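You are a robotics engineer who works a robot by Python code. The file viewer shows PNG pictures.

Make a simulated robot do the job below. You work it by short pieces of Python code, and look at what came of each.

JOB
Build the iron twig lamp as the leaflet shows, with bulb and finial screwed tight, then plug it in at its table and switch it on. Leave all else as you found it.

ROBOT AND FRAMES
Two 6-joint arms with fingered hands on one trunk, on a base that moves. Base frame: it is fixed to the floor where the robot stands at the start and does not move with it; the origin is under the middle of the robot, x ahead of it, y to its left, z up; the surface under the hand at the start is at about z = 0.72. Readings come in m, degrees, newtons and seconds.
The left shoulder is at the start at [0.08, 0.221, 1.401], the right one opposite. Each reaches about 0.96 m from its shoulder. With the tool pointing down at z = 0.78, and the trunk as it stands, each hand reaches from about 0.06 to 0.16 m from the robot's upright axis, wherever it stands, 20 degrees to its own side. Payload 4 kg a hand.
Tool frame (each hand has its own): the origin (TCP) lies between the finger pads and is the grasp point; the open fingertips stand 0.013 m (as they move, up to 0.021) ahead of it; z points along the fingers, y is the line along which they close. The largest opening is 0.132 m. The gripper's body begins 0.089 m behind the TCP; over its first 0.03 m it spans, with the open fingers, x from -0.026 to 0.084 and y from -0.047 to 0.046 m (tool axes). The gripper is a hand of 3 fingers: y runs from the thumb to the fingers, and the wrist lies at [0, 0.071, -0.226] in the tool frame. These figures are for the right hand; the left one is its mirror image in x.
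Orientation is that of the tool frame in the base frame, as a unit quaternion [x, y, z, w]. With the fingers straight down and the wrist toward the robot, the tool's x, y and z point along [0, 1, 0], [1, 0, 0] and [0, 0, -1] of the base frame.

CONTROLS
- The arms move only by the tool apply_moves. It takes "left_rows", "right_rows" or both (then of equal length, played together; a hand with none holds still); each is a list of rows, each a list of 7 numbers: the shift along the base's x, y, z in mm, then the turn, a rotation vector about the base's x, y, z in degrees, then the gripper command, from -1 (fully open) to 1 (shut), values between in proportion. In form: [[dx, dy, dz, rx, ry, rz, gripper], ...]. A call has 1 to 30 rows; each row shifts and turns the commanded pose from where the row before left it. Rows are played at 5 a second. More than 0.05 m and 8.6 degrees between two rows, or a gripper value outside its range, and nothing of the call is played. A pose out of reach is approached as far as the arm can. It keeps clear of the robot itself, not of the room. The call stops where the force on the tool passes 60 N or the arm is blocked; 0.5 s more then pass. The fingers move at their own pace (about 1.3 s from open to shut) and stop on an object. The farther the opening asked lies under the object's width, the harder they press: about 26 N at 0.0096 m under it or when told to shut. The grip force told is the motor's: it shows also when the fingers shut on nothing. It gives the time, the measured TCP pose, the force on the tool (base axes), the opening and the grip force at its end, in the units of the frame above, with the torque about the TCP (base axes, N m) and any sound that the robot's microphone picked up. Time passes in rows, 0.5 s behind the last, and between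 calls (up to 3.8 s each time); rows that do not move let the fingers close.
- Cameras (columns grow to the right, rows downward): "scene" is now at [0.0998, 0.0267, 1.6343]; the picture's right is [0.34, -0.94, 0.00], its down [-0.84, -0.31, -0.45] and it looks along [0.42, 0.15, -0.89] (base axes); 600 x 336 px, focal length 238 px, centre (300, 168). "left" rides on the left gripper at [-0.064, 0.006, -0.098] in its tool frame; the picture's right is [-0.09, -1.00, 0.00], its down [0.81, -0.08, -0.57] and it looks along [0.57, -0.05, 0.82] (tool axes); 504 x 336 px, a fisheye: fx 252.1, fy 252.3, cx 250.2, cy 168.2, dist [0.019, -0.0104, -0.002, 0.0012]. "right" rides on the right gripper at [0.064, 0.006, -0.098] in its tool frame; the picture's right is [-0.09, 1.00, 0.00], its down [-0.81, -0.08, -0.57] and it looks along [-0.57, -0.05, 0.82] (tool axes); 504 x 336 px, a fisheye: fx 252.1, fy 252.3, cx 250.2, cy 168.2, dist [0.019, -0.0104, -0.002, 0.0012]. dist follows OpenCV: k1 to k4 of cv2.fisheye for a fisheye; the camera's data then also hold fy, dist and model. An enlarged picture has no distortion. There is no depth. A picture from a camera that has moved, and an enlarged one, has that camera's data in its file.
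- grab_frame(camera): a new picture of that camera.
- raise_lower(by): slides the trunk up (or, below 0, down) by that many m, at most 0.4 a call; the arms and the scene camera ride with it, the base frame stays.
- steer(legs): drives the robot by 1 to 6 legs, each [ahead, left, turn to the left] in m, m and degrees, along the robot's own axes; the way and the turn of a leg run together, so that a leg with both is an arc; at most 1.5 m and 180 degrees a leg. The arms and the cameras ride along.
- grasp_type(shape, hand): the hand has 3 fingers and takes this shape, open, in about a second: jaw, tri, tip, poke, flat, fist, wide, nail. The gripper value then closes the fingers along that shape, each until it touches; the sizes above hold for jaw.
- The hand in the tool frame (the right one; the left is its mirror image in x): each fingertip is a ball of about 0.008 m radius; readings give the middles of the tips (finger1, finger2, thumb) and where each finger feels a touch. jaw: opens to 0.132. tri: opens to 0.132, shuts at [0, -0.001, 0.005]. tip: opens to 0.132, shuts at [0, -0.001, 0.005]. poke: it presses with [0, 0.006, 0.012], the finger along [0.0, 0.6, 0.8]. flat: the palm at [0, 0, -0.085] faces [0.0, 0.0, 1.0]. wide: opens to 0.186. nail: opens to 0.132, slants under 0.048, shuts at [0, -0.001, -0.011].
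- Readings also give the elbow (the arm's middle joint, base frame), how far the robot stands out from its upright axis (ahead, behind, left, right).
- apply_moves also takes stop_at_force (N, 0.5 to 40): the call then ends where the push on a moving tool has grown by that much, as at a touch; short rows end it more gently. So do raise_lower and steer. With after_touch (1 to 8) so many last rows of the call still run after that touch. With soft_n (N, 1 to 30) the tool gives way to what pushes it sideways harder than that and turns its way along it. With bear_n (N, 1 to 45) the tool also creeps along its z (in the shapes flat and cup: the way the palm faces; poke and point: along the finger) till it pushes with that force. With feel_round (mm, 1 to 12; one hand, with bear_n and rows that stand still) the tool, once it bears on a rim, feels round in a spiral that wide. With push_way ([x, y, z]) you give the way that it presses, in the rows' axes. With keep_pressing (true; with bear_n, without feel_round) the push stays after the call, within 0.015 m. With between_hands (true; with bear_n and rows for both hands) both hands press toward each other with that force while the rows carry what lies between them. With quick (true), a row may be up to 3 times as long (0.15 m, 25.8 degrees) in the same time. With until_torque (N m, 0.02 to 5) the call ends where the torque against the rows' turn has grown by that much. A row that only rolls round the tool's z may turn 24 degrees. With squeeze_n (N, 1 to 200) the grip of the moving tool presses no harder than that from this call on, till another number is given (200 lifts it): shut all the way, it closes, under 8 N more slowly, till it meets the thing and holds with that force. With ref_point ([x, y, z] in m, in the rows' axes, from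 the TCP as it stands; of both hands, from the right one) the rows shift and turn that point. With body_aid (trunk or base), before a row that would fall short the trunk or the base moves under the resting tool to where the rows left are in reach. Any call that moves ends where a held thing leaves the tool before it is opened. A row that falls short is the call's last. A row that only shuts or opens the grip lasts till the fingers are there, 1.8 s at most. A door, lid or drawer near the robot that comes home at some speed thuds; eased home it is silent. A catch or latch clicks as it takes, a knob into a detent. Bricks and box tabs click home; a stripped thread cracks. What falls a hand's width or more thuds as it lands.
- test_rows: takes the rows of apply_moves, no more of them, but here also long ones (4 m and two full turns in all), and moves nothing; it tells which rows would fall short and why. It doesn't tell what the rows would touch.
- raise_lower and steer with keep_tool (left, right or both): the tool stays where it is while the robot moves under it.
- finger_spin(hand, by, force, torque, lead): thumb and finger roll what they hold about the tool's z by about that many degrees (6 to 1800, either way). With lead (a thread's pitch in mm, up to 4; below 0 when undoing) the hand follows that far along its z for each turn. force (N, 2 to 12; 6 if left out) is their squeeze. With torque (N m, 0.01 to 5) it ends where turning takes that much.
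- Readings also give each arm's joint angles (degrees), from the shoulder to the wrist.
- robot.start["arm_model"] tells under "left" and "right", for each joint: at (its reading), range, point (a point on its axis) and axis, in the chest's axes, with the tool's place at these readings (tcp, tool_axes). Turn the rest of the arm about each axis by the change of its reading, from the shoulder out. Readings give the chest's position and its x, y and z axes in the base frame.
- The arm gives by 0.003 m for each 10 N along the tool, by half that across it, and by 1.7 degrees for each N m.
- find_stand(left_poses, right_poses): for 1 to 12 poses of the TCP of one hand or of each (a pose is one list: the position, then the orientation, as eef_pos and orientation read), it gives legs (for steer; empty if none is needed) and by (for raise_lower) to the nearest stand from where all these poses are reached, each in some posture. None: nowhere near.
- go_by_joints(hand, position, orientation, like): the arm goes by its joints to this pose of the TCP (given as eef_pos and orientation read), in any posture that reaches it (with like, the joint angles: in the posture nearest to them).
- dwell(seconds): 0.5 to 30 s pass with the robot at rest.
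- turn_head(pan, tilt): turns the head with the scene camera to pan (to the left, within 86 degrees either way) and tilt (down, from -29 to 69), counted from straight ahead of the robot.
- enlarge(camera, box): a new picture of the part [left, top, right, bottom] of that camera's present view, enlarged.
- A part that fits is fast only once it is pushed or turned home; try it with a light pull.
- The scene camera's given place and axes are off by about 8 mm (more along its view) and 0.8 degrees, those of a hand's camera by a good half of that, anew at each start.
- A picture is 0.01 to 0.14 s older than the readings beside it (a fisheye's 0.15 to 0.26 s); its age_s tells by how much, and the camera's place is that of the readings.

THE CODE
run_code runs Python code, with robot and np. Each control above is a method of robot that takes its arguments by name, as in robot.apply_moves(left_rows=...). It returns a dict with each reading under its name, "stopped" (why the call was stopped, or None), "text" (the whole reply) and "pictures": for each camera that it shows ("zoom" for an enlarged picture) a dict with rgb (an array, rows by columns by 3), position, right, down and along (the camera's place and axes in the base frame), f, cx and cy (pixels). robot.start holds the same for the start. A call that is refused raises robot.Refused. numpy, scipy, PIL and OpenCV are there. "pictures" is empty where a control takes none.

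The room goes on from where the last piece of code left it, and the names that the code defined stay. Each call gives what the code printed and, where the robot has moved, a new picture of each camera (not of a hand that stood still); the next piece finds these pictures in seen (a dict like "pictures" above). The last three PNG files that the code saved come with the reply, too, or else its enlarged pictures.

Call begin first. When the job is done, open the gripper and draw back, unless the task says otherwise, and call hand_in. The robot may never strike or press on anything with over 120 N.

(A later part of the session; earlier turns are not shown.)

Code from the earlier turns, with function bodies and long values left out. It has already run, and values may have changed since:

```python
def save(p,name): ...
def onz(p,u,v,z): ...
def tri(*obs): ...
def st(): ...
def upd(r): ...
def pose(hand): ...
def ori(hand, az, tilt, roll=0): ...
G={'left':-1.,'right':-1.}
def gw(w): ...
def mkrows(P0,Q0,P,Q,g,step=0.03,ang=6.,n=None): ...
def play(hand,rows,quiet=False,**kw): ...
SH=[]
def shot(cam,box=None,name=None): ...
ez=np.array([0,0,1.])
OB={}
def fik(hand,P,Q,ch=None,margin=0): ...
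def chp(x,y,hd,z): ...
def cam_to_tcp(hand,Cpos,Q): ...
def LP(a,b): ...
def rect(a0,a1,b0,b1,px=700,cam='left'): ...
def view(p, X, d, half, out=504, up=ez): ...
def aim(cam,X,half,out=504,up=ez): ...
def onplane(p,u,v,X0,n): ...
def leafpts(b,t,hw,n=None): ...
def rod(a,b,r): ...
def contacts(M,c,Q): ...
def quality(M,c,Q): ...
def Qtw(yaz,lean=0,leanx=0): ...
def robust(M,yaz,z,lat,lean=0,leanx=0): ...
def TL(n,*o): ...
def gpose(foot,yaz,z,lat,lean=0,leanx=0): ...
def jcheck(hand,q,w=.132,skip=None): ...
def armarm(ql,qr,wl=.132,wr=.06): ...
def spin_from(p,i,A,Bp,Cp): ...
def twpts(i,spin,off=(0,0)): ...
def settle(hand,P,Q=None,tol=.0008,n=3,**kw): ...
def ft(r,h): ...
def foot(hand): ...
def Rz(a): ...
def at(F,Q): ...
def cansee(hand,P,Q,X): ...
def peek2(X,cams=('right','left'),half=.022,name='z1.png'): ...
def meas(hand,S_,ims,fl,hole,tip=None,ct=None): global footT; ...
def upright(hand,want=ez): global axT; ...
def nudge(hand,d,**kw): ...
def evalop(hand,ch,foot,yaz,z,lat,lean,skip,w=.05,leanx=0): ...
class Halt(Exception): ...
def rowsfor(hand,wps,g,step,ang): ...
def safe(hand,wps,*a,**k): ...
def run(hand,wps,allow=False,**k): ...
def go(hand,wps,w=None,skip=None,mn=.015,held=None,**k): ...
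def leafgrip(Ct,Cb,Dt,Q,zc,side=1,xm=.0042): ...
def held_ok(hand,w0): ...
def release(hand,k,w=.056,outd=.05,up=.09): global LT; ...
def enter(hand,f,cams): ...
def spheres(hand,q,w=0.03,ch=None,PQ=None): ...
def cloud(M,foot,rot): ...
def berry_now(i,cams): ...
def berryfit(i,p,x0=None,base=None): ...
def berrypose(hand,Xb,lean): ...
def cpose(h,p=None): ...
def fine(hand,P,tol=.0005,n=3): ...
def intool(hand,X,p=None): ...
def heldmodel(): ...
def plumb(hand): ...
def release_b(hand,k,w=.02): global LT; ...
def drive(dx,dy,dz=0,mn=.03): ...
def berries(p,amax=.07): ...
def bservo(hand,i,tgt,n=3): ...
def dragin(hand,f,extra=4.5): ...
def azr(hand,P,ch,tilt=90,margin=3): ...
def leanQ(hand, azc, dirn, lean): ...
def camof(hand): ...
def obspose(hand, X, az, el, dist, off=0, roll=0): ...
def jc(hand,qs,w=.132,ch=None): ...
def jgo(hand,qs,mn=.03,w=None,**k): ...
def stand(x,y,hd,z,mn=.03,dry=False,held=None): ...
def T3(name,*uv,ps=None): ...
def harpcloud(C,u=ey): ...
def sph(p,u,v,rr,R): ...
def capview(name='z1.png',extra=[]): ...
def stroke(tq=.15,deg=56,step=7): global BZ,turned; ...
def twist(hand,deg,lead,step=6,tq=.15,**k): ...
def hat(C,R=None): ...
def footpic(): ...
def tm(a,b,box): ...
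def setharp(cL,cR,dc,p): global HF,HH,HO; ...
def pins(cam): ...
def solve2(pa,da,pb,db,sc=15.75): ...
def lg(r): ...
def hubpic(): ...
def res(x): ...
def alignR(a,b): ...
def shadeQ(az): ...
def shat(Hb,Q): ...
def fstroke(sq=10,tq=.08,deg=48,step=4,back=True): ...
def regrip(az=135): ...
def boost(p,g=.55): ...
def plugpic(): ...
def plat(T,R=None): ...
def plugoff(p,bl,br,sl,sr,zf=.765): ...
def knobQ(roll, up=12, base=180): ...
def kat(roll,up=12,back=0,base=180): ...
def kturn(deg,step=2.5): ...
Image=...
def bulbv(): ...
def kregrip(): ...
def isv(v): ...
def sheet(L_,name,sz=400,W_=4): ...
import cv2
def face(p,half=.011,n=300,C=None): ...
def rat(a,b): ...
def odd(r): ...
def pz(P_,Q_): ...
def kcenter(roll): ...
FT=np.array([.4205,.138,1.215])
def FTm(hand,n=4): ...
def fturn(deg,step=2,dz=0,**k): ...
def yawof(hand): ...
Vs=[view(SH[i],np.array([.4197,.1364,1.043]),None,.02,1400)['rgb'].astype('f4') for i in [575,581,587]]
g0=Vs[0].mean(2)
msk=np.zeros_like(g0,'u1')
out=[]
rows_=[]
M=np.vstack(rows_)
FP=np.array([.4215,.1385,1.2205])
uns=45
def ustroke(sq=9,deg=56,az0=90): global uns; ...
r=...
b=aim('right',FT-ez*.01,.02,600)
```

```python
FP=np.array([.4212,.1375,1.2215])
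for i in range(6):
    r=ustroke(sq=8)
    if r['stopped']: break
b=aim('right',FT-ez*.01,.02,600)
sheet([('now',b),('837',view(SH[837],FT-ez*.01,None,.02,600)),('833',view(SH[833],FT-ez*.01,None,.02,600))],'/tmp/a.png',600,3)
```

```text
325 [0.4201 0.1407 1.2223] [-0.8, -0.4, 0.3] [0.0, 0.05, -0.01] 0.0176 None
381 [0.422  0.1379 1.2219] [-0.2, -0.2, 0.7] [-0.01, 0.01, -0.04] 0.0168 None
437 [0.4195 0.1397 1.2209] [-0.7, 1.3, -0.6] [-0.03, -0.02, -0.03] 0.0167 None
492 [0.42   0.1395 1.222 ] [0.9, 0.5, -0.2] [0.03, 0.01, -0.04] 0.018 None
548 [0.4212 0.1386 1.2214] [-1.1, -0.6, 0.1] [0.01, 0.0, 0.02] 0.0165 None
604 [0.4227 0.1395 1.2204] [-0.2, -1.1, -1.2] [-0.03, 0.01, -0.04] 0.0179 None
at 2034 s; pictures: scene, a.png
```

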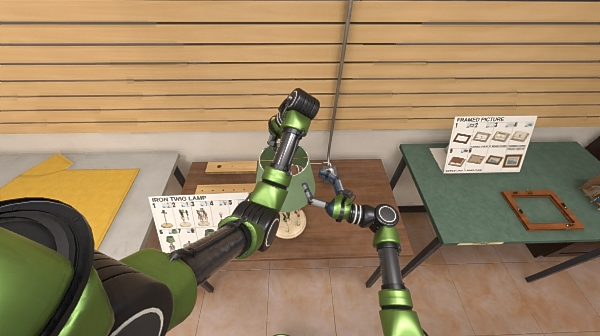

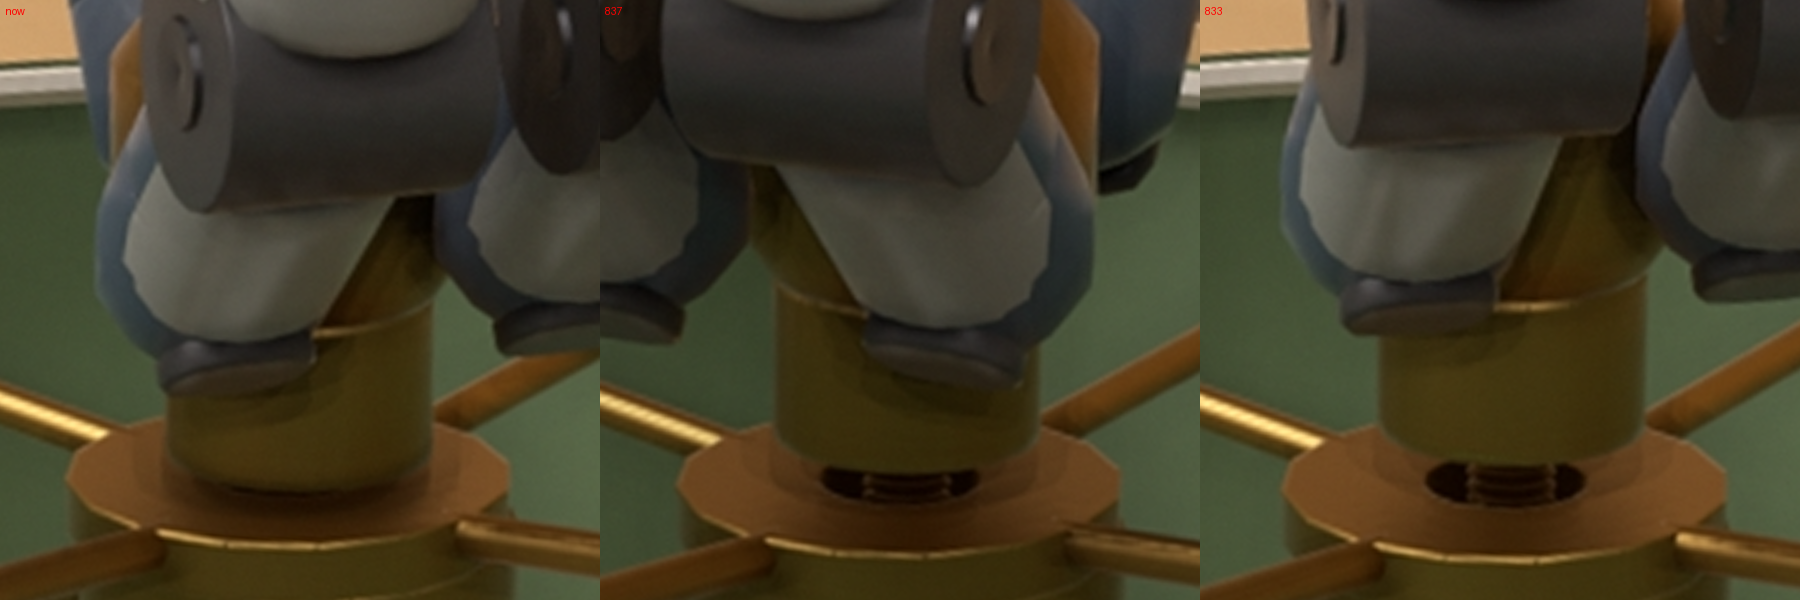

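```python
for i in range(12):
    FP[2]+=.00017
    r=ustroke(sq=8)
    if r['stopped']: break
b=aim('right',FT-ez*.01,.02,600)
sheet([('now',b),('837',view(SH[837],FT-ez*.01,None,.02,600)),('833',view(SH[833],FT-ez*.01,None,.02,600))],'/tmp/a.png',600,3)
```

```text
659 [0.4189 0.1399 1.2219] [0.0, 0.5, 0.1] [-0.04, -0.02, -0.01] 0.0165 None
716 [0.4197 0.1385 1.2223] [0.1, -0.1, -0.1] [0.01, -0.01, -0.01] 0.0177 None
772 [0.4216 0.1399 1.2205] [-0.6, 1.0, 0.5] [0.01, -0.02, -0.01] 0.0186 None
828 [0.4201 0.1398 1.224 ] [-0.7, 0.3, 0.3] [0.03, 0.03, -0.02] 0.0185 None
884 [0.4208 0.1388 1.2215] [-0.4, -0.2, 0.6] [0.01, -0.01, -0.05] 0.0166 None
939 [0.4221 0.1393 1.2227] [-0.4, 0.1, 0.1] [-0.01, 0.02, -0.04] 0.0167 None
995 [0.4217 0.1381 1.2218] [0.6, 0.1, 1.1] [-0.03, 0.01, 0.0] 0.0166 None
1052 [0.4196 0.1402 1.2224] [0.2, 0.4, 0.2] [-0.01, 0.02, -0.04] 0.0177 None
1107 [0.4199 0.14   1.2254] [0.1, -0.8, 0.8] [0.0, 0.02, -0.01] 0.0164 None
1163 [0.4207 0.1391 1.223 ] [0.3, 0.8, 0.0] [0.02, 0.01, -0.04] 0.016 None
1219 [0.4208 0.1381 1.2224] [0.4, 0.4, 0.2] [0.03, -0.03, -0.02] 0.0159 None
1275 [0.4211 0.1389 1.2237] [0.3, 0.6, 0.3] [0.02, -0.01, -0.01] 0.0164 None
at 2139 s; pictures: scene, a.png
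```

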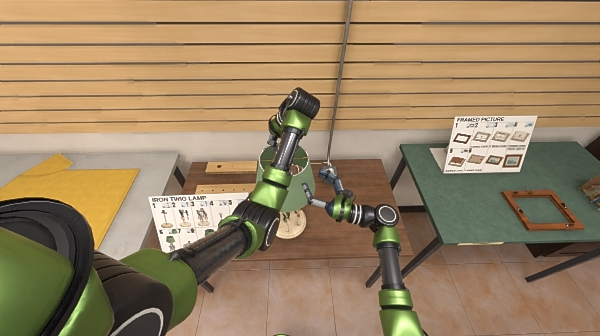

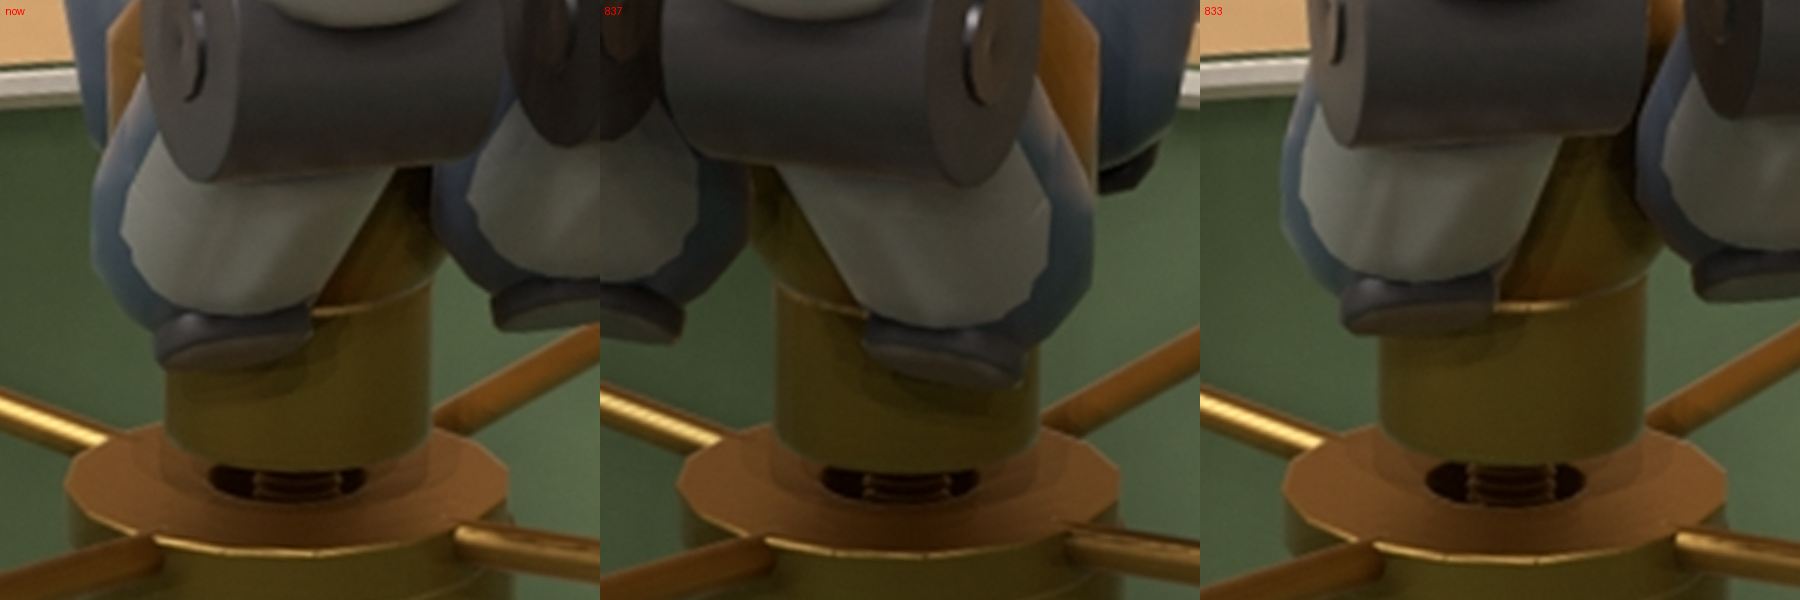

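```python
FP[2]=1.2243
for i in range(2):
    r=ustroke(sq=8,deg=56 if i==0 else 48)
a=aim('right',FT-ez*.01,.02,600)
r=play('left',[[0,0,1,0,0,0,1]]*3+[[0,0,0,0,0,0,1]]*2,stop_at_force=3);odd(r)
b=aim('right',FT-ez*.01,.02,600)
sheet([('a',a),('b',b)],'/tmp/a.png',600,2)
```

```text
1330 [0.4197 0.1391 1.2237] [0.6, 0.8, -0.1] [-0.03, 0.01, -0.05] 0.017 None
1378 [0.4209 0.1384 1.2241] [0.3, 0.8, -0.2] [0.01, -0.01, -0.03] 0.0167 None
l P [0.4211 0.1387 1.2251] F [0.3, 0.9, -2.3] T [-0.01, 0.0, -0.04] w 0.0167 g 8.0 q [-6, 37, 0, 86, -41, -108, -119]
at 2157 s; pictures: scene, left, a.png
```

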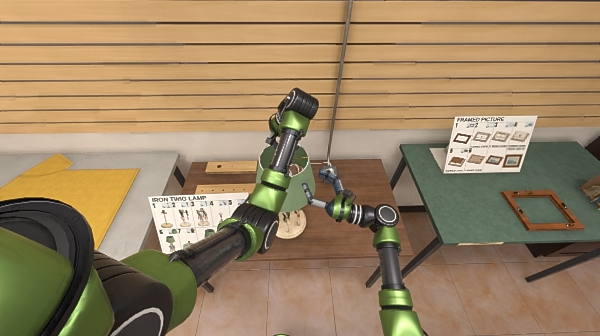

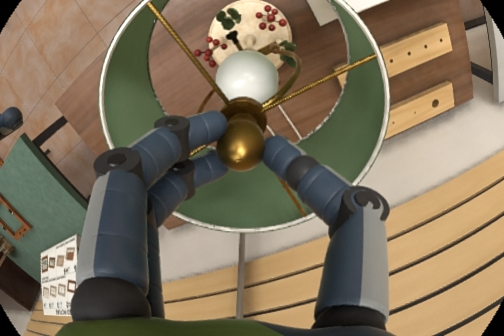

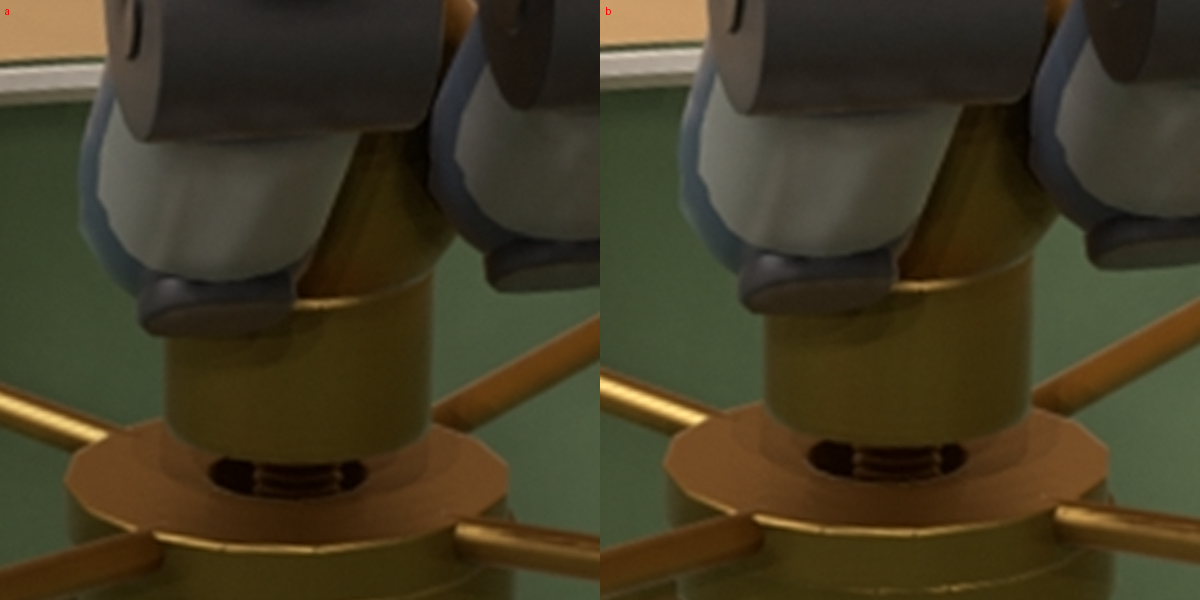

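```python
r=play('left',[[0,0,-1,0,0,0,1]]*3+[[0,0,0,0,0,0,1]]*2,stop_at_force=5);odd(r)
FP[2]=1.2248
for i in range(3):
    r=ustroke(sq=8,deg=56 if i<2 else 48)
a=aim('right',FT-ez*.01,.02,600)
r=play('left',[[0,0,1,0,0,0,1]]*3+[[0,0,0,0,0,0,1]]*2,stop_at_force=3);odd(r)
b=aim('right',FT-ez*.01,.02,600)
sheet([('a',a),('b',b)],'/tmp/a.png',600,2)
```

```text
l P [0.4209 0.1388 1.2237] F [-1.0, -0.1, 0.2] T [-0.02, 0.01, -0.02] w 0.0167 g 8.2 q [-6, 36, 0, 86, -41, -108, -119]
1434 [0.4213 0.1384 1.2255] [-0.5, 1.3, 0.1] [0.02, -0.02, 0.01] 0.0149 None
1490 [0.4212 0.1382 1.2239] [-0.4, -0.1, -0.4] [-0.02, 0.02, -0.01] 0.0189 None
1538 [0.4204 0.1393 1.2254] [0.0, 1.1, 2.5] [0.0, 0.07, -0.02] 0.0181 None
l P [0.4205 0.1396 1.2276] F [0.8, -0.1, -2.7] T [-0.02, 0.02, 0.0] w 0.018 g 8.3 q [-6, 36, 0, 86, -41, -108, -120]
at 2184 s; pictures: scene, a.png
```

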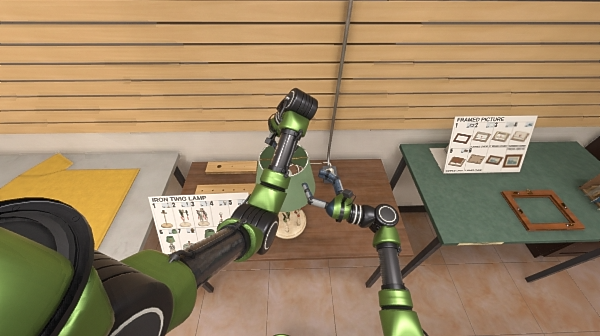

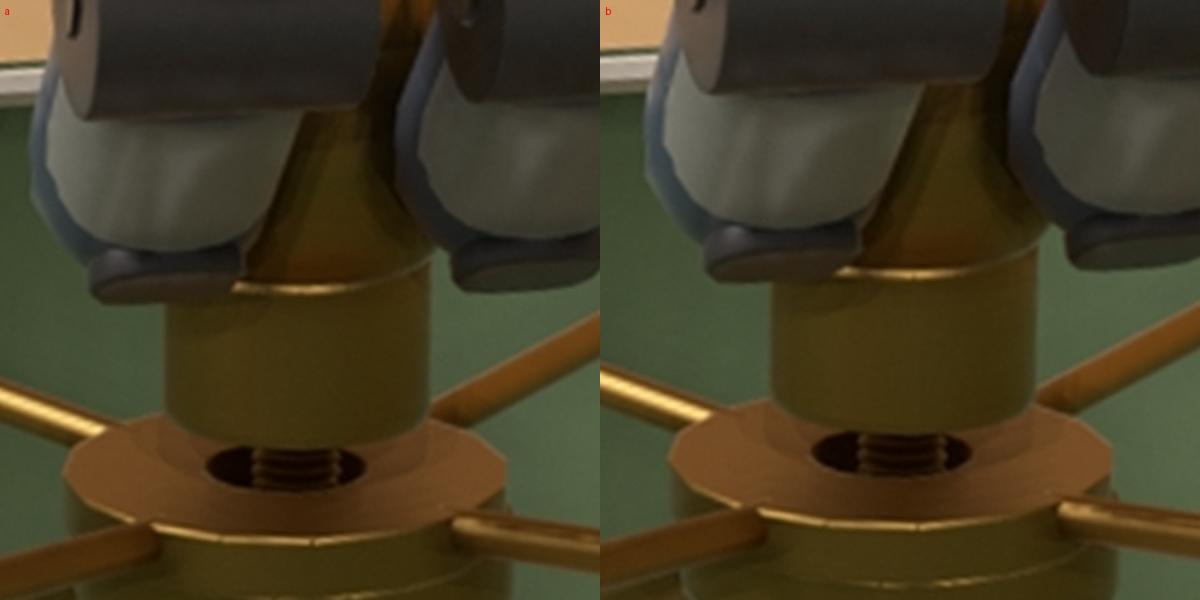

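```python
r=play('left',[[0,0,-1,0,0,0,1]]*3+[[0,0,0,0,0,0,1]]*2,stop_at_force=5);odd(r)
for i in range(5):
    FP[2]+=.00017
    r=ustroke(sq=8,deg=52)
    r=play('left',[[0,0,1,0,0,0,1]]*3+[[0,0,0,0,0,0,1]]*3,stop_at_force=4,quiet=True);odd(r)
    F_,T_=FTm('left',1);print('   pull',F_,pose('left')[0].round(4))
    if F_[2]>-1.0: break
    r=play('left',[[0,0,-1,0,0,0,1]]*3+[[0,0,0,0,0,0,1]]*1,stop_at_force=6,quiet=True);odd(r)
b=aim('right',FT-ez*.01,.02,600);save(b,'/tmp/a.png')
```

```text
l P [0.4208 0.139  1.2249] F [0.2, 0.1, 0.7] T [-0.03, 0.0, -0.05] w 0.018 g 7.9 q [-6, 36, 0, 86, -41, -108, -120]
1590 [0.4219 0.1386 1.224 ] [-0.3, 0.5, -0.6] [0.03, 0.01, 0.05] 0.017 None
   pull [ 0.32  0.15 -0.33] [0.4215 0.14   1.2275]
at 2196 s; pictures: scene, left, a.png
```

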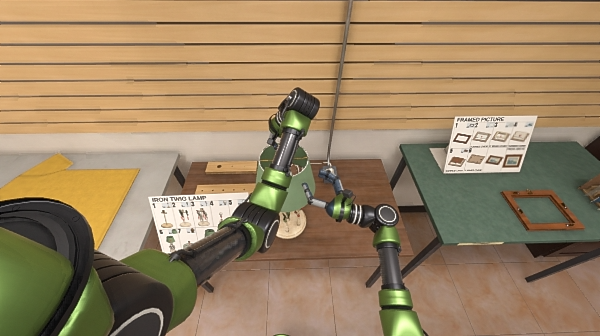

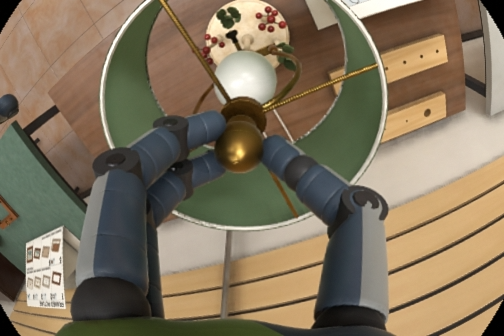

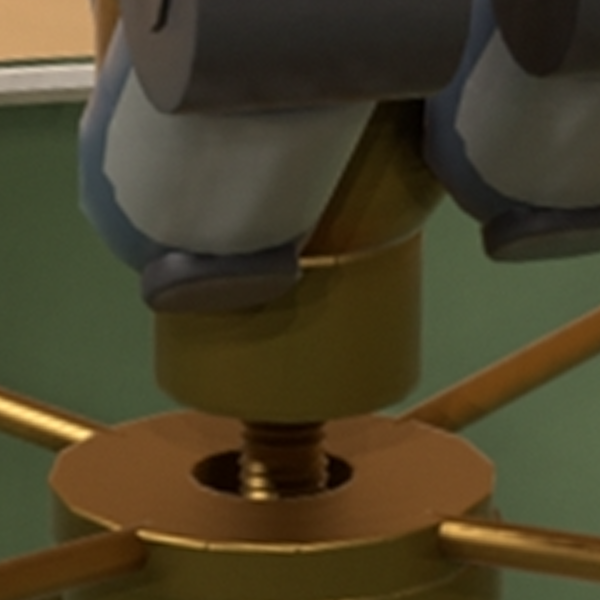

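```python
FREE=pose('left');FREEPIC=(aim('left',FT,.03,600),b)
r=play('left',[[0,0,1.5,0,0,0,1]]*6+[[0,0,5,0,0,0,1]]*6,stop_at_force=3,squeeze_n=10);odd(r)
b=aim('right',FT+ez*.01,.04,600);save(b,'/tmp/a.png')
for s_ in [(-.28,.21,-25,1.583),(-.2,.3,-25,1.583),(-.2,.28,0,1.583),(-.2,.25,-10,1.583),(-.15,.2,0,1.583),(-.1,.1,0,1.583)]:
    o=[]
    for P_ in [(.421,.138,1.159),(.421,.138,1.36),(.42,-.26,1.3),(.42,-.26,.86)]:
        o.append([np.round(q).astype(int).tolist() for q in fik('right',np.array(P_),ori('right',-46,90),chp(*s_),.5)][:2])
    print(s_);[print('   ',x) for x in o]
print(st()['right_joint angles'])
```

```text
l P [0.4199 0.1386 1.2659] F [0.0, 0.3, -0.9] T [0.02, 0.0, -0.01] w 0.0161 g 10.3 q [-6, 40, 0, 87, -44, -113, -120]
(-0.28, 0.21, -25, 1.583)
    [[-34, 60, 0, 28, -154, 56, -43], [-34, 60, 0, 28, 26, -56, 137]]
    [[-34, 67, 0, 48, -158, 81, -31], [-34, 67, 0, 48, 22, -81, 149]]
    []
    []
(-0.2, 0.3, -25, 1.583)
    [[-27, 38, 0, 71, -154, 78, -40], [-27, 38, 0, 71, 26, -78, 140]]
    [[-27, 52, 0, 80, -154, 99, -30], [-27, 52, 0, 80, 26, -99, 150]]
    [[7, 68, 0, 35, -142, 92, -71], [7, 68, 0, 35, 39, -92, 109]]
    []
(-0.2, 0.28, 0, 1.583)
    [[-4, 22, 0, 96, -156, 87, -35], [-4, 22, 0, 96, 25, -87, 145]]
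    [[-4, 41, 0, 105, -154, 111, -23], [-4, 41, 0, 105, 26, -111, 157]]
    [[36, 49, 0, 74, -138, 110, -61], [36, 49, 0, 74, 42, -110, 119]]
    []
(-0.2, 0.25, -10, 1.583)
    [[-18, 29, 0, 86, -157, 82, -33], [-18, 29, 0, 86, 23, -82, 147]]
    [[-18, 45, 0, 95, -157, 105, -23], [-18, 45, 0, 95, 23, -105, 157]]
    [[21, 51, 0, 71, -140, 106, -59], [21, 51, 0, 71, 40, -106, 121]]
    []
(-0.15, 0.2, 0, 1.583)
    [[-14, 17, 0, 104, -161, 86, -25], [-14, 17, 0, 104, 19, -86, 155]]
    [[-14, 37, 0, 113, -160, 113, -16], [-14, 37, 0, 113, 20, -113, 164]]
    []
    []
(-0.1, 0.1, 0, 1.583)
    [[-28, 16, 0, 106, 10, -84, 167]]
    []
    []
    [[25, 13, 0, 59, -138, 63, -86], [25, 13, 0, 59, 42, -63, 94]]
[-12.2, 8.2, 0.0, 86.0, 95.9, -84.7, -1.6]
at 2199 s; pictures: scene, left, a.png
```

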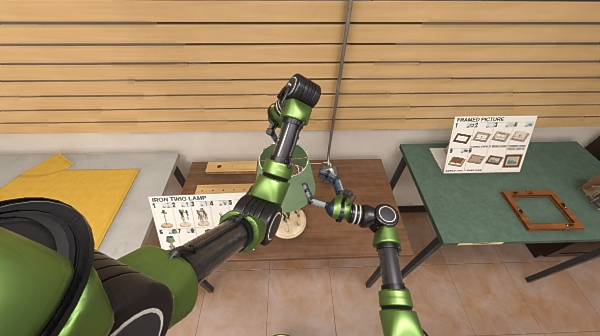

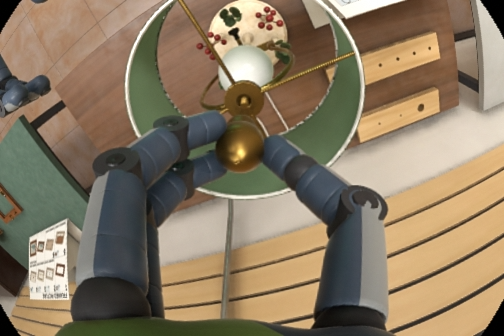

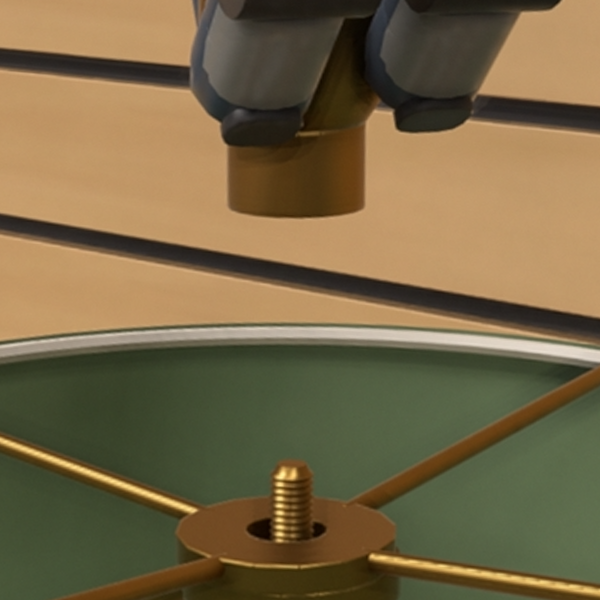

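```python
p=shot('left',[160,20,330,190]);save(p,'/tmp/a.png');print(p['rgb'].shape)
pR=aim('right',[.4205,.138,1.2],.03,600);save(pR,'/tmp/b.png')
print(np.array(OB['shade']).min(0),np.array(OB['shade']).max(0))
```

```text
(504, 504, 3)
[0.298  0.0178 1.035 ] [0.539  0.2588 1.202 ]
at 2199 s; pictures: a.png, b.png
```

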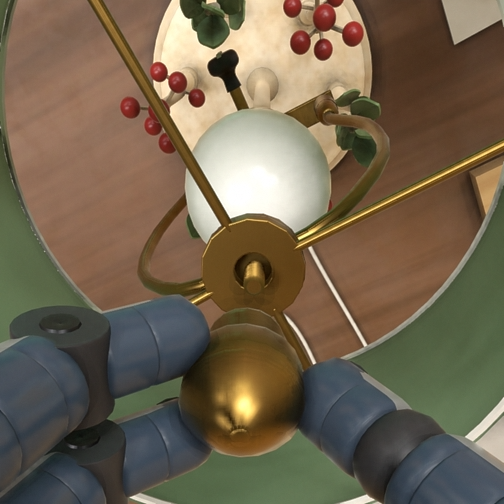

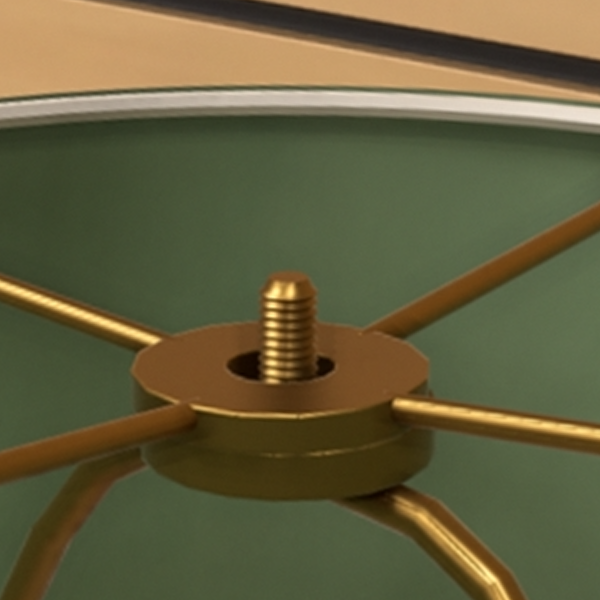

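```python
HUB2,e_=tri((p,253,266),(pR,281,366));print('hub',HUB2.round(4),e_.round(4))
print('stud',tri((p,254,281),(pR,289,277)))
for a_,b_ in [((229,228),(96,0)),((297,245),(504,148))]:
    d=onz(p,*b_,HUB2[2])-onz(p,*a_,HUB2[2]);print('spoke az',np.degrees(np.arctan2(d[1],d[0])))
r=go('left',[(np.array([.42,.25,1.29]),ori('left',125,90)),(np.array([.46,.42,1.30]),ori('left',125,90))],w=.02,skip=[],mn=.02); odd(r)
r=go('right',[(np.array([.22,-.08,1.235]),ori('right',20,-8))],w=.056,skip=[],mn=.015); odd(r)
def reach(hand,P_,Q_,s_,near=None):
    s=fik(hand,np.array(P_,float),Q_,chp(*s_),1.5)
    if near is not None: s=sorted(s,key=lambda q:np.abs(q-np.array(near)).max())[:1]
    return [np.round(q).astype(int).tolist() for q in s]
for s_ in [(-.2,.25,-10,1.583),(-.2,.21,-10,1.583),(-.18,.21,-15,1.583)]:
    print(s_,[reach('right',P_,ori('right',-46,90),s_,[0,30,0,90,25,-90,140]) for P_ in [(.421,.138,1.159),(.421,.138,1.36),(.46,-.1,1.33),(.5,-.2,1.3),(.42,-.2,1.1)]])
```

```text
hub [0.4186 0.1374 1.1942] [0.0014 0.0014]
stud (array([0.4197, 0.1372, 1.2033]), array([0.0014, 0.0014]))
spoke az 176.19563350713952
spoke az 82.58421276905956
clear (0.022, 'lfin', 'tip', 0, 1, 9) arm-arm 0.086 end q [26, 36, 0, 100, -22, -101, -157] held 
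l P [0.4609 0.4217 1.3008] F [0.3, 0.3, -0.6] T [-0.03, -0.01, 0.01] w 0.0162 g 9.9 q [26, 36, 0, 101, -22, -102, -157]
  err mm [0.9 1.7 0.8] deg [-0.05  0.15  0.33]
clear (0.072, 'shade', 'tip', 0, 1, 12) arm-arm 0.232 end q [6, 1, 0, 95, 96, -90, 1] held 
r P [ 0.2194 -0.0806  1.2365] F [0.5, 0.5, -0.1] T [-0.03, 0.02, 0.02] w 0.0556 g 0.1 q [6, 0, 0, 96, 96, -91, 1]
  err mm [-0.6 -0.6  1.5] deg [0.18 0.21 0.26]
(-0.2, 0.25, -10, 1.583) [[[-18, 29, 0, 86, 23, -82, 147]], [[-18, 45, 0, 95, 23, -105, 157]], [[6, 49, 0, 80, 35, -104, 136]], [[13, 59, 0, 55, 36, -95, 122]], [[17, 36, 0, 63, 37, -85, 111]]]
(-0.2, 0.21, -10, 1.583) [[[-22, 30, 0, 85, 20, -80, 150]], [[-22, 46, 0, 94, 21, -103, 159]], [[2, 48, 0, 83, 33, -103, 140]], [[10, 56, 0, 61, 35, -96, 126]], [[13, 33, 0, 69, 36, -85, 115]]]
(-0.18, 0.21, -15, 1.583) [[[-27, 30, 0, 84, 20, -80, 151]], [[-27, 46, 0, 93, 20, -103, 159]], [[-3, 48, 0, 83, 33, -103, 140]], [[5, 56, 0, 61, 35, -95, 126]], [[8, 33, 0, 69, 36, -85, 116]]]
at 2204 s; pictures: scene, right, left
```

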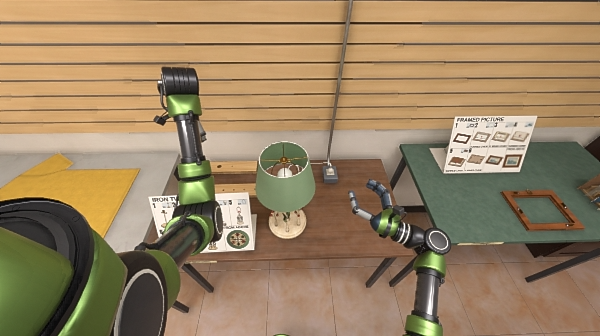

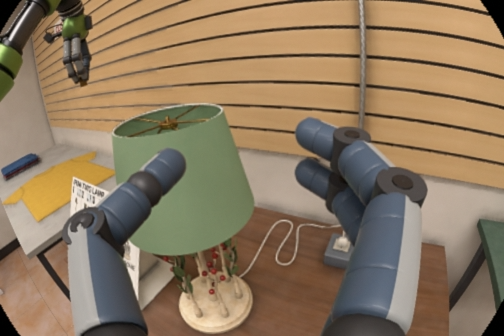

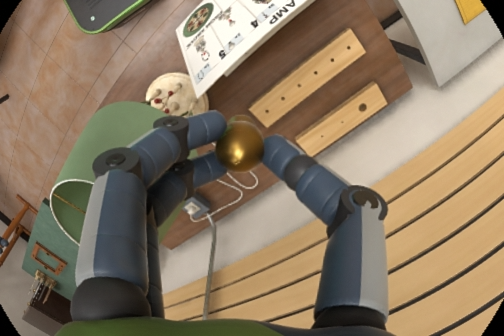

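```python
stand(-.2,.21,-10,1.583)
Qs_=ori('right',-50,90)
qA=sorted(fik('right',np.array([.44,-.10,1.33]),Qs_),key=lambda q:-q[6])[0];print(qA.round())
q0_=np.array(st()['right_joint angles']);qB=np.array([22,20,0,100,65,-95,60.])
print(jc('right',[qB,qA],.06))
r=jgo('right',[qB,qA]); odd(r)
r=upd(robot.grasp_type(shape='wide',hand='right'));G['right']=-1;odd(r)
gwide=lambda w:1-2*w/.186
r=play('right',[[0,0,0,0,0,0,gwide(.10)]]*4);print(r['right_fingertips'])
```

```text
stand clear (0.03, 'shade', 'tip', 'right', 22)
[-0.2021, 0.214, -9.9] [-0.1975, 0.2127, 1.5815]
l P [0.4554 0.606  1.3031] F [0.4, 0.4, -0.5] T [0.02, -0.03, -0.01] w 0.0162 g 10.3 q [26, 36, 0, 102, -22, -102, -157]
r P [0.3522 0.0598 1.2382] F [0.2, -0.1, 0.4] T [0.0, 0.02, -0.04] w 0.0556 g 0.1 q [6, 0, 0, 96, 96, -91, 1]
[   3.   45.    0.   89.   32. -105.  144.]
min (0.027, 'shade', 'tip') 2 36 aa 0.347 end (0.171, 'shade', 'tip')
0.027
min (0.028, 'shade', 'tip') 1 36 aa 0.348 end (0.171, 'shade', 'tip')
Traceback (most recent call last):
  File "code330", line 6, in <module>
    r=jgo('right',[qB,qA]); odd(r)
  File "code152", line 2, in jgo
    if jc(hand,qs,w or max(st()[hand+'_width'],.02))<mn: raise Halt('joint path not safe')
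                                                         ^^^^^^^^^^^^^^^^^^^^^^^^^^^^^^^^^
Halt: joint path not safe
at 2207 s; pictures: scene, right, left
```

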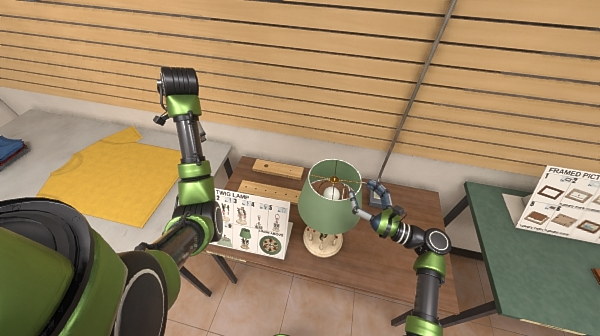

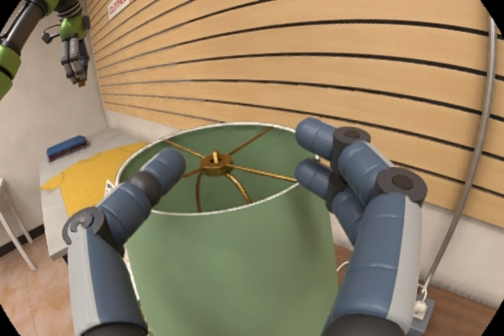

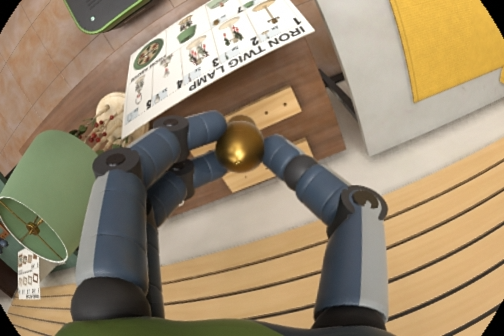

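```python
r=go('right',[(np.array([.33,-.10,1.30]),ori('right',20,-5))],w=.056,skip=[],mn=.02); odd(r)
r=jgo('right',[qB,qA]); odd(r)
r=upd(robot.grasp_type(shape='wide',hand='right'));G['right']=-1;odd(r)
gwide=lambda w:1-2*w/.186
r=play('right',[[0,0,0,0,0,0,gwide(.10)]]*4);print(r['right_fingertips'])
r=go('right',[(np.array([.4195,.1375,1.30]),Qs_),(np.array([.4195,.1375,1.235]),Qs_)],w=.10,skip=[],mn=.012,stop_at_force=3); odd(r)
pR=shot('right',[150,40,350,240]);save(pR,'/tmp/a.png')
```

```text
clear (0.035, 'shade', 'tip', 0, 1, 14) arm-arm 0.346 end q [26, 1, 0, 108, 96, -95, 16] held 
r P [ 0.3317 -0.1009  1.2986] F [-0.5, -0.8, -0.2] T [-0.02, -0.01, -0.01] w 0.0556 g 0.0 q [26, 0, 0, 108, 96, -95, 16]
  err mm [ 1.7 -0.9 -1.4] deg [ 0.19  0.01 -0.01]
min (0.153, 'shade', 'tip') 2 33 aa 0.377 end (0.172, 'shade', 'tip')
r P [ 0.438  -0.0997  1.3295] F [0.7, -0.4, -0.3] T [0.0, -0.04, -0.03] w 0.0556 g 0.1 q [3, 44, 0, 91, 32, -106, 145]
  err mm [-1.   1.8  0.2] deg [ 0.16  0.4  -0.05]
r P [ 0.4381 -0.1     1.3294] F [0.7, 0.2, -0.2] T [-0.03, 0.02, 0.01] w 0.0988 g 0.0 q [3, 44, 0, 91, 32, -106, 145]
[[0.0121, 0.0584, 0.0048], [-0.0118, 0.058, 0.0047], [-0.0001, -0.0593, 0.0039]]
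clear (0.033, 'shade', 'tip', 1, 5, 5) arm-arm 0.282 end q [-22, 34, 0, 92, 17, -89, 158] held 
r P [0.4197 0.1371 1.2347] F [0.4, 0.0, -0.2] T [-0.01, 0.0, 0.03] w 0.0989 g 0.0 q [-22, 33, 0, 94, 18, -90, 158]
  err mm [ 0.2 -0.4 -0.3] deg [ 0.15  0.06 -0.16]
at 2232 s; pictures: scene, right, a.png
```

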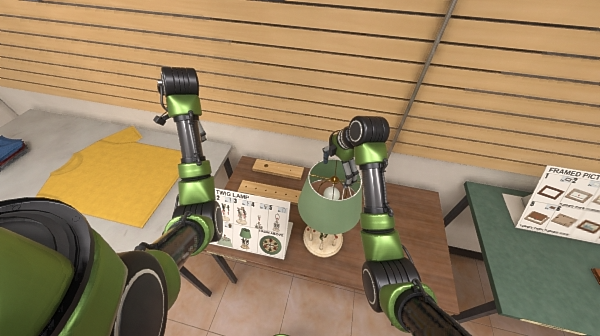

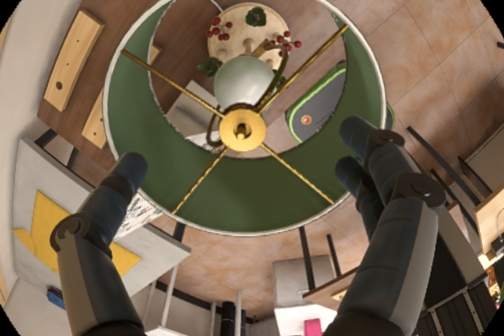

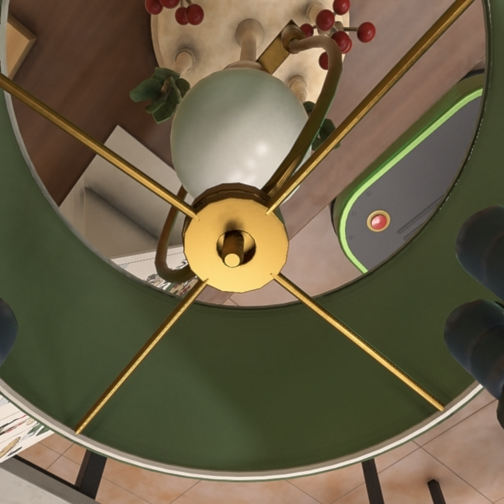

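```python
print(onz(pR,236,247,1.197))
r=go('right',[(np.array([.4195,.1380,1.166]),Qs_)],w=.10,skip=['shade','lfin'],mn=.008,stop_at_force=2.5); odd(r)
for w_ in [.13,.145,.152,.158,.164,.169]:
    r=play('right',[[0,0,0,0,0,0,gwide(w_)]]*3);odd(r);print('    ',r.get('right_touch'))
h0_=shot('right',[180,140,300,260]);save(h0_,'/tmp/a.png')
```

```text
[0.4187 0.1353 1.197 ]
clear (0.024, 'harp', 'tip', 0, 5, 5) arm-arm 0.29 end q [-22, 29, 0, 88, 18, -81, 155] held 
r P [0.4182 0.1374 1.166 ] F [0.2, 0.4, 1.0] T [0.02, 0.0, -0.03] w 0.0989 g 0.0 q [-22, 28, 0, 89, 18, -81, 155]
  err mm [-1.3 -0.6  0. ] deg [-0.05 -0.1   0.31]
r P [0.4183 0.1375 1.1661] F [0.2, -0.1, -0.2] T [0.03, 0.0, -0.03] w 0.1309 g 0.1 q [-22, 28, 0, 89, 18, -81, 155]
     None
r P [0.4183 0.1375 1.1661] F [0.2, -0.1, 0.0] T [0.03, 0.0, 0.02] w 0.146 g 0.0 q [-22, 28, 0, 89, 18, -81, 155]
     None
r P [0.4183 0.1375 1.1661] F [0.3, 0.7, -0.2] T [-0.01, -0.01, 0.0] w 0.1511 g 0.1 q [-22, 28, 0, 89, 18, -81, 155]
     None
r P [0.4183 0.1375 1.1658] F [-0.1, 0.5, -1.5] T [0.01, -0.03, 0.0] w 0.1595 g 0.0 q [-22, 28, 0, 89, 18, -81, 155]
     [[0.0129, 0.0892, -0.0261], [-0.0163, 0.0926, -0.0048], [0.0048, -0.0937, -0.0066]]
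r P [0.4193 0.1378 1.1642] F [-0.5, 0.1, -1.2] T [0.04, 0.0, -0.03] w 0.1614 g 0.2 q [-22, 28, 0, 89, 18, -81, 154]
     [[0.0164, 0.0929, -0.0053], [-0.0162, 0.0936, -0.0062], [0.0054, -0.0945, -0.0062]]
r P [0.4192 0.1379 1.1642] F [-0.2, -0.6, -1.0] T [-0.02, 0.0, -0.02] w 0.1621 g 1.3 q [-22, 28, 0, 89, 18, -81, 154]
     [[0.015, 0.0926, -0.0051], [-0.0151, 0.0932, -0.0065], [0.0033, -0.094, -0.0071]]
at 2245 s; pictures: scene, right, a.png
```

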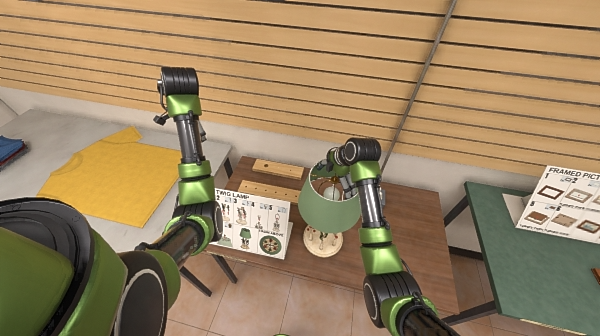

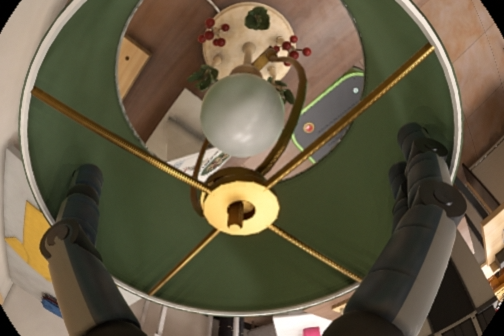

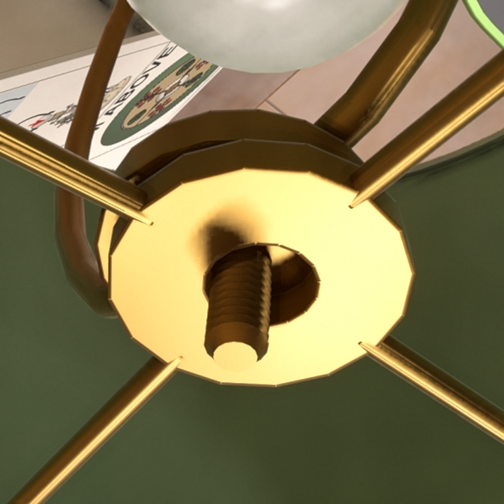

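```python
G['right']=-.83
yv=pose('right')[1][:,1]
r=nudge('right',-yv*2.0);odd(r)
r=play('right',[[0,0,1,0,0,0,G['right']]]*6+[[0,0,0,0,0,0,G['right']]]*2,stop_at_force=4);odd(r)
h1_=shot('right',[180,140,300,260])
r=play('right',[[0,0,2,0,0,0,G['right']]]*6+[[0,0,0,0,0,0,G['right']]]*2,stop_at_force=4);odd(r)
h2_=shot('right',[180,140,300,260])
print(r['right_touch'],FTm('right',1))
sheet([(0,h0_),(1,h1_),(2,h2_)],'/tmp/a.png',500,3)
```

```text
r P [0.4205 0.139  1.1652] F [-0.9, -0.8, -0.6] T [0.03, 0.01, -0.01] w 0.1621 g 0.0 q [-22, 28, 0, 89, 18, -81, 155]
r P [0.4207 0.1397 1.1715] F [0.8, 0.3, -0.6] T [-0.01, 0.01, 0.0] w 0.1747 g 0.1 q [-22, 29, 0, 89, 18, -81, 155]
STOPPED: stopped in row 8 (right hand): the force on the tool changed by as much as was asked; the commanded pose now lies on the row's line, as far along as the tool got
   ! ["stopped in row 8 (right hand): the force on the tool changed by as much as was asked; the commanded pose now lies on the row's line, as far along as the tool got"]
r P [0.4215 0.1396 1.1832] F [0.3, -0.2, 0.3] T [0.02, -0.01, -0.03] w 0.1694 g 0.1 q [-22, 30, 0, 90, 18, -83, 155]
[[0.0161, 0.0996, -0.011], None, None] (array([-0.2 ,  0.3 , -0.29]), array([ 0.06, -0.01,  0.  ]))
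at 2251 s; pictures: scene, right, a.png
```

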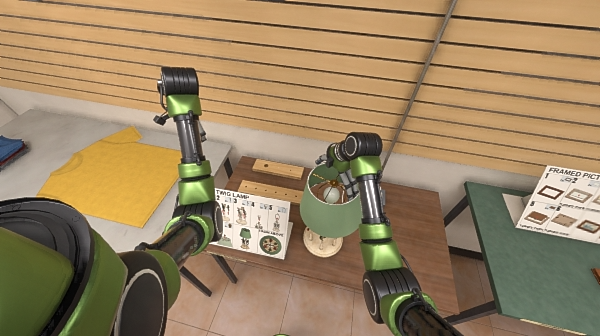

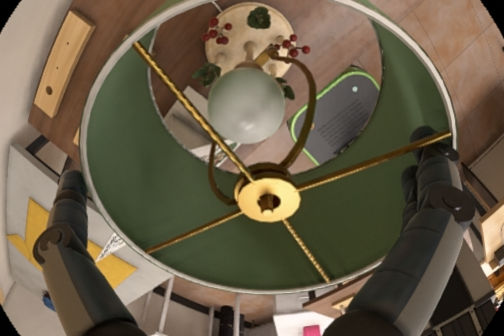

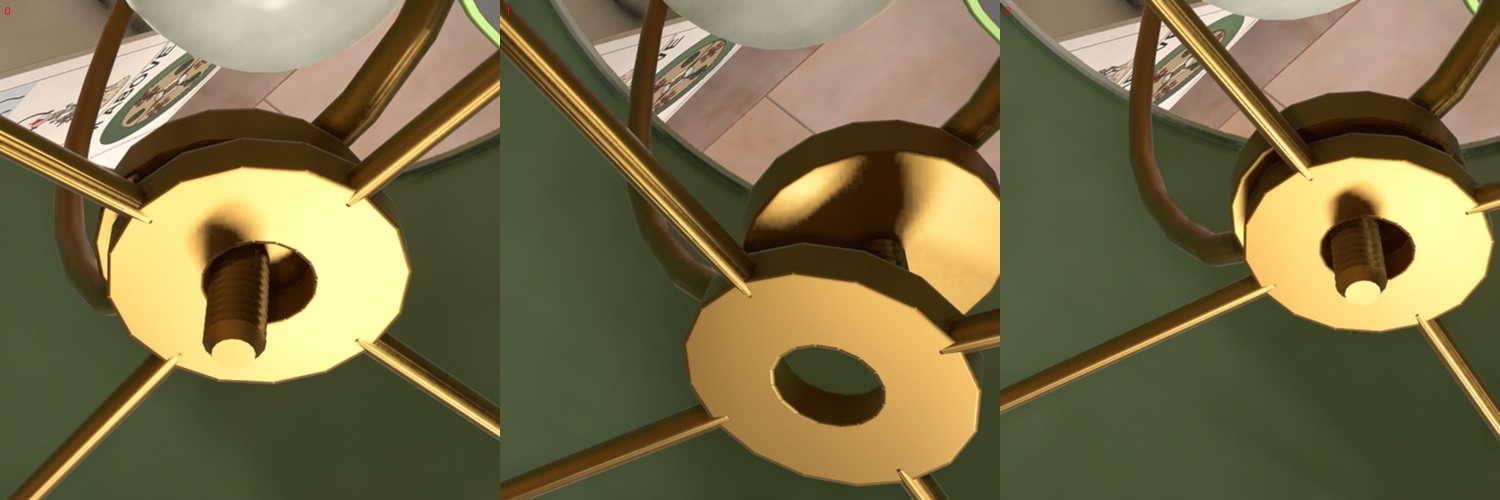

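```python
a=aim('scene',[.419,.138,1.16],.16,700)
b=aim('left',[.419,.138,1.14],.16,700)
c=shot('right',[200,10,320,130])
d=shot('right',[20,130,160,270])
e=shot('right',[360,90,500,230])
sheet([('a',a),('b',b),('c',c),('d',d),('e',e)],'/tmp/a.png',600,3)
r=upd(robot.dwell(seconds=1));print(r['text'])
```

```text
clock: 2251.8
left_eef_pos: [0.4572, 0.6065, 1.3004]
left_orientation: [0.941, -0.338, -0.001, 0.0]
left_contact_force: [0.5, 0.2, -0.4]
left_mean force: [0.17, 0.1, -0.34]
left_torque: [0.0, -0.01, 0.01]
left_width: 0.0172
left_grasp_force: 9.6
left_shape: tip
left_fingertips: [[-0.0121, 0.0167, 0.0049], [0.012, 0.0146, 0.0053], [0.0, -0.0155, 0.0048]]
left_touch: [[-0.0084, 0.013, 0.0056], [0.0071, 0.0109, 0.0056], [-0.0007, -0.0105, 0.0044]]
left_joint angles: [25.6, 36.3, 0.0, 101.7, -22.0, -102.4, -156.8]
left_elbow: [0.1581, 0.4824, 1.3027]
right_eef_pos: [0.4217, 0.1399, 1.1833]
right_orientation: [0.907, -0.42, 0.002, -0.001]
right_contact_force: [1.2, 0.2, -0.6]
right_mean force: [0.3, 0.59, -0.05]
right_torque: [-0.02, -0.02, 0.01]
right_width: 0.1698
right_grasp_force: 0.0
right_shape: wide
right_fingertips: [[0.0122, 0.0931, -0.0071], [-0.0123, 0.0926, -0.0076], [0.0002, -0.0947, -0.0091]]
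right_touch: [[0.0159, 0.1003, -0.0114], -, -]
right_joint angles: [-22.2, 29.6, 0.0, 90.0, 17.8, -83.0, 155.4]
right_elbow: [0.051, 0.0276, 1.273]
trunk travel left (down, up): [-0.834, 0.006]
robot x, y, heading: [-0.2025, 0.214, -9.9]
stands out: [0.701, 0.29, 0.562, 0.312]
chest position: [-0.1952, 0.2115, 1.5807]
chest axes: [[0.9847, -0.174, -0.0033], [0.174, 0.9848, -0.0015], [0.0035, 0.0009, 1.0]]
head pan, tilt: [14.9, 49.9]
stops so far: 1
at 2252 s; pictures: scene, a.png
```

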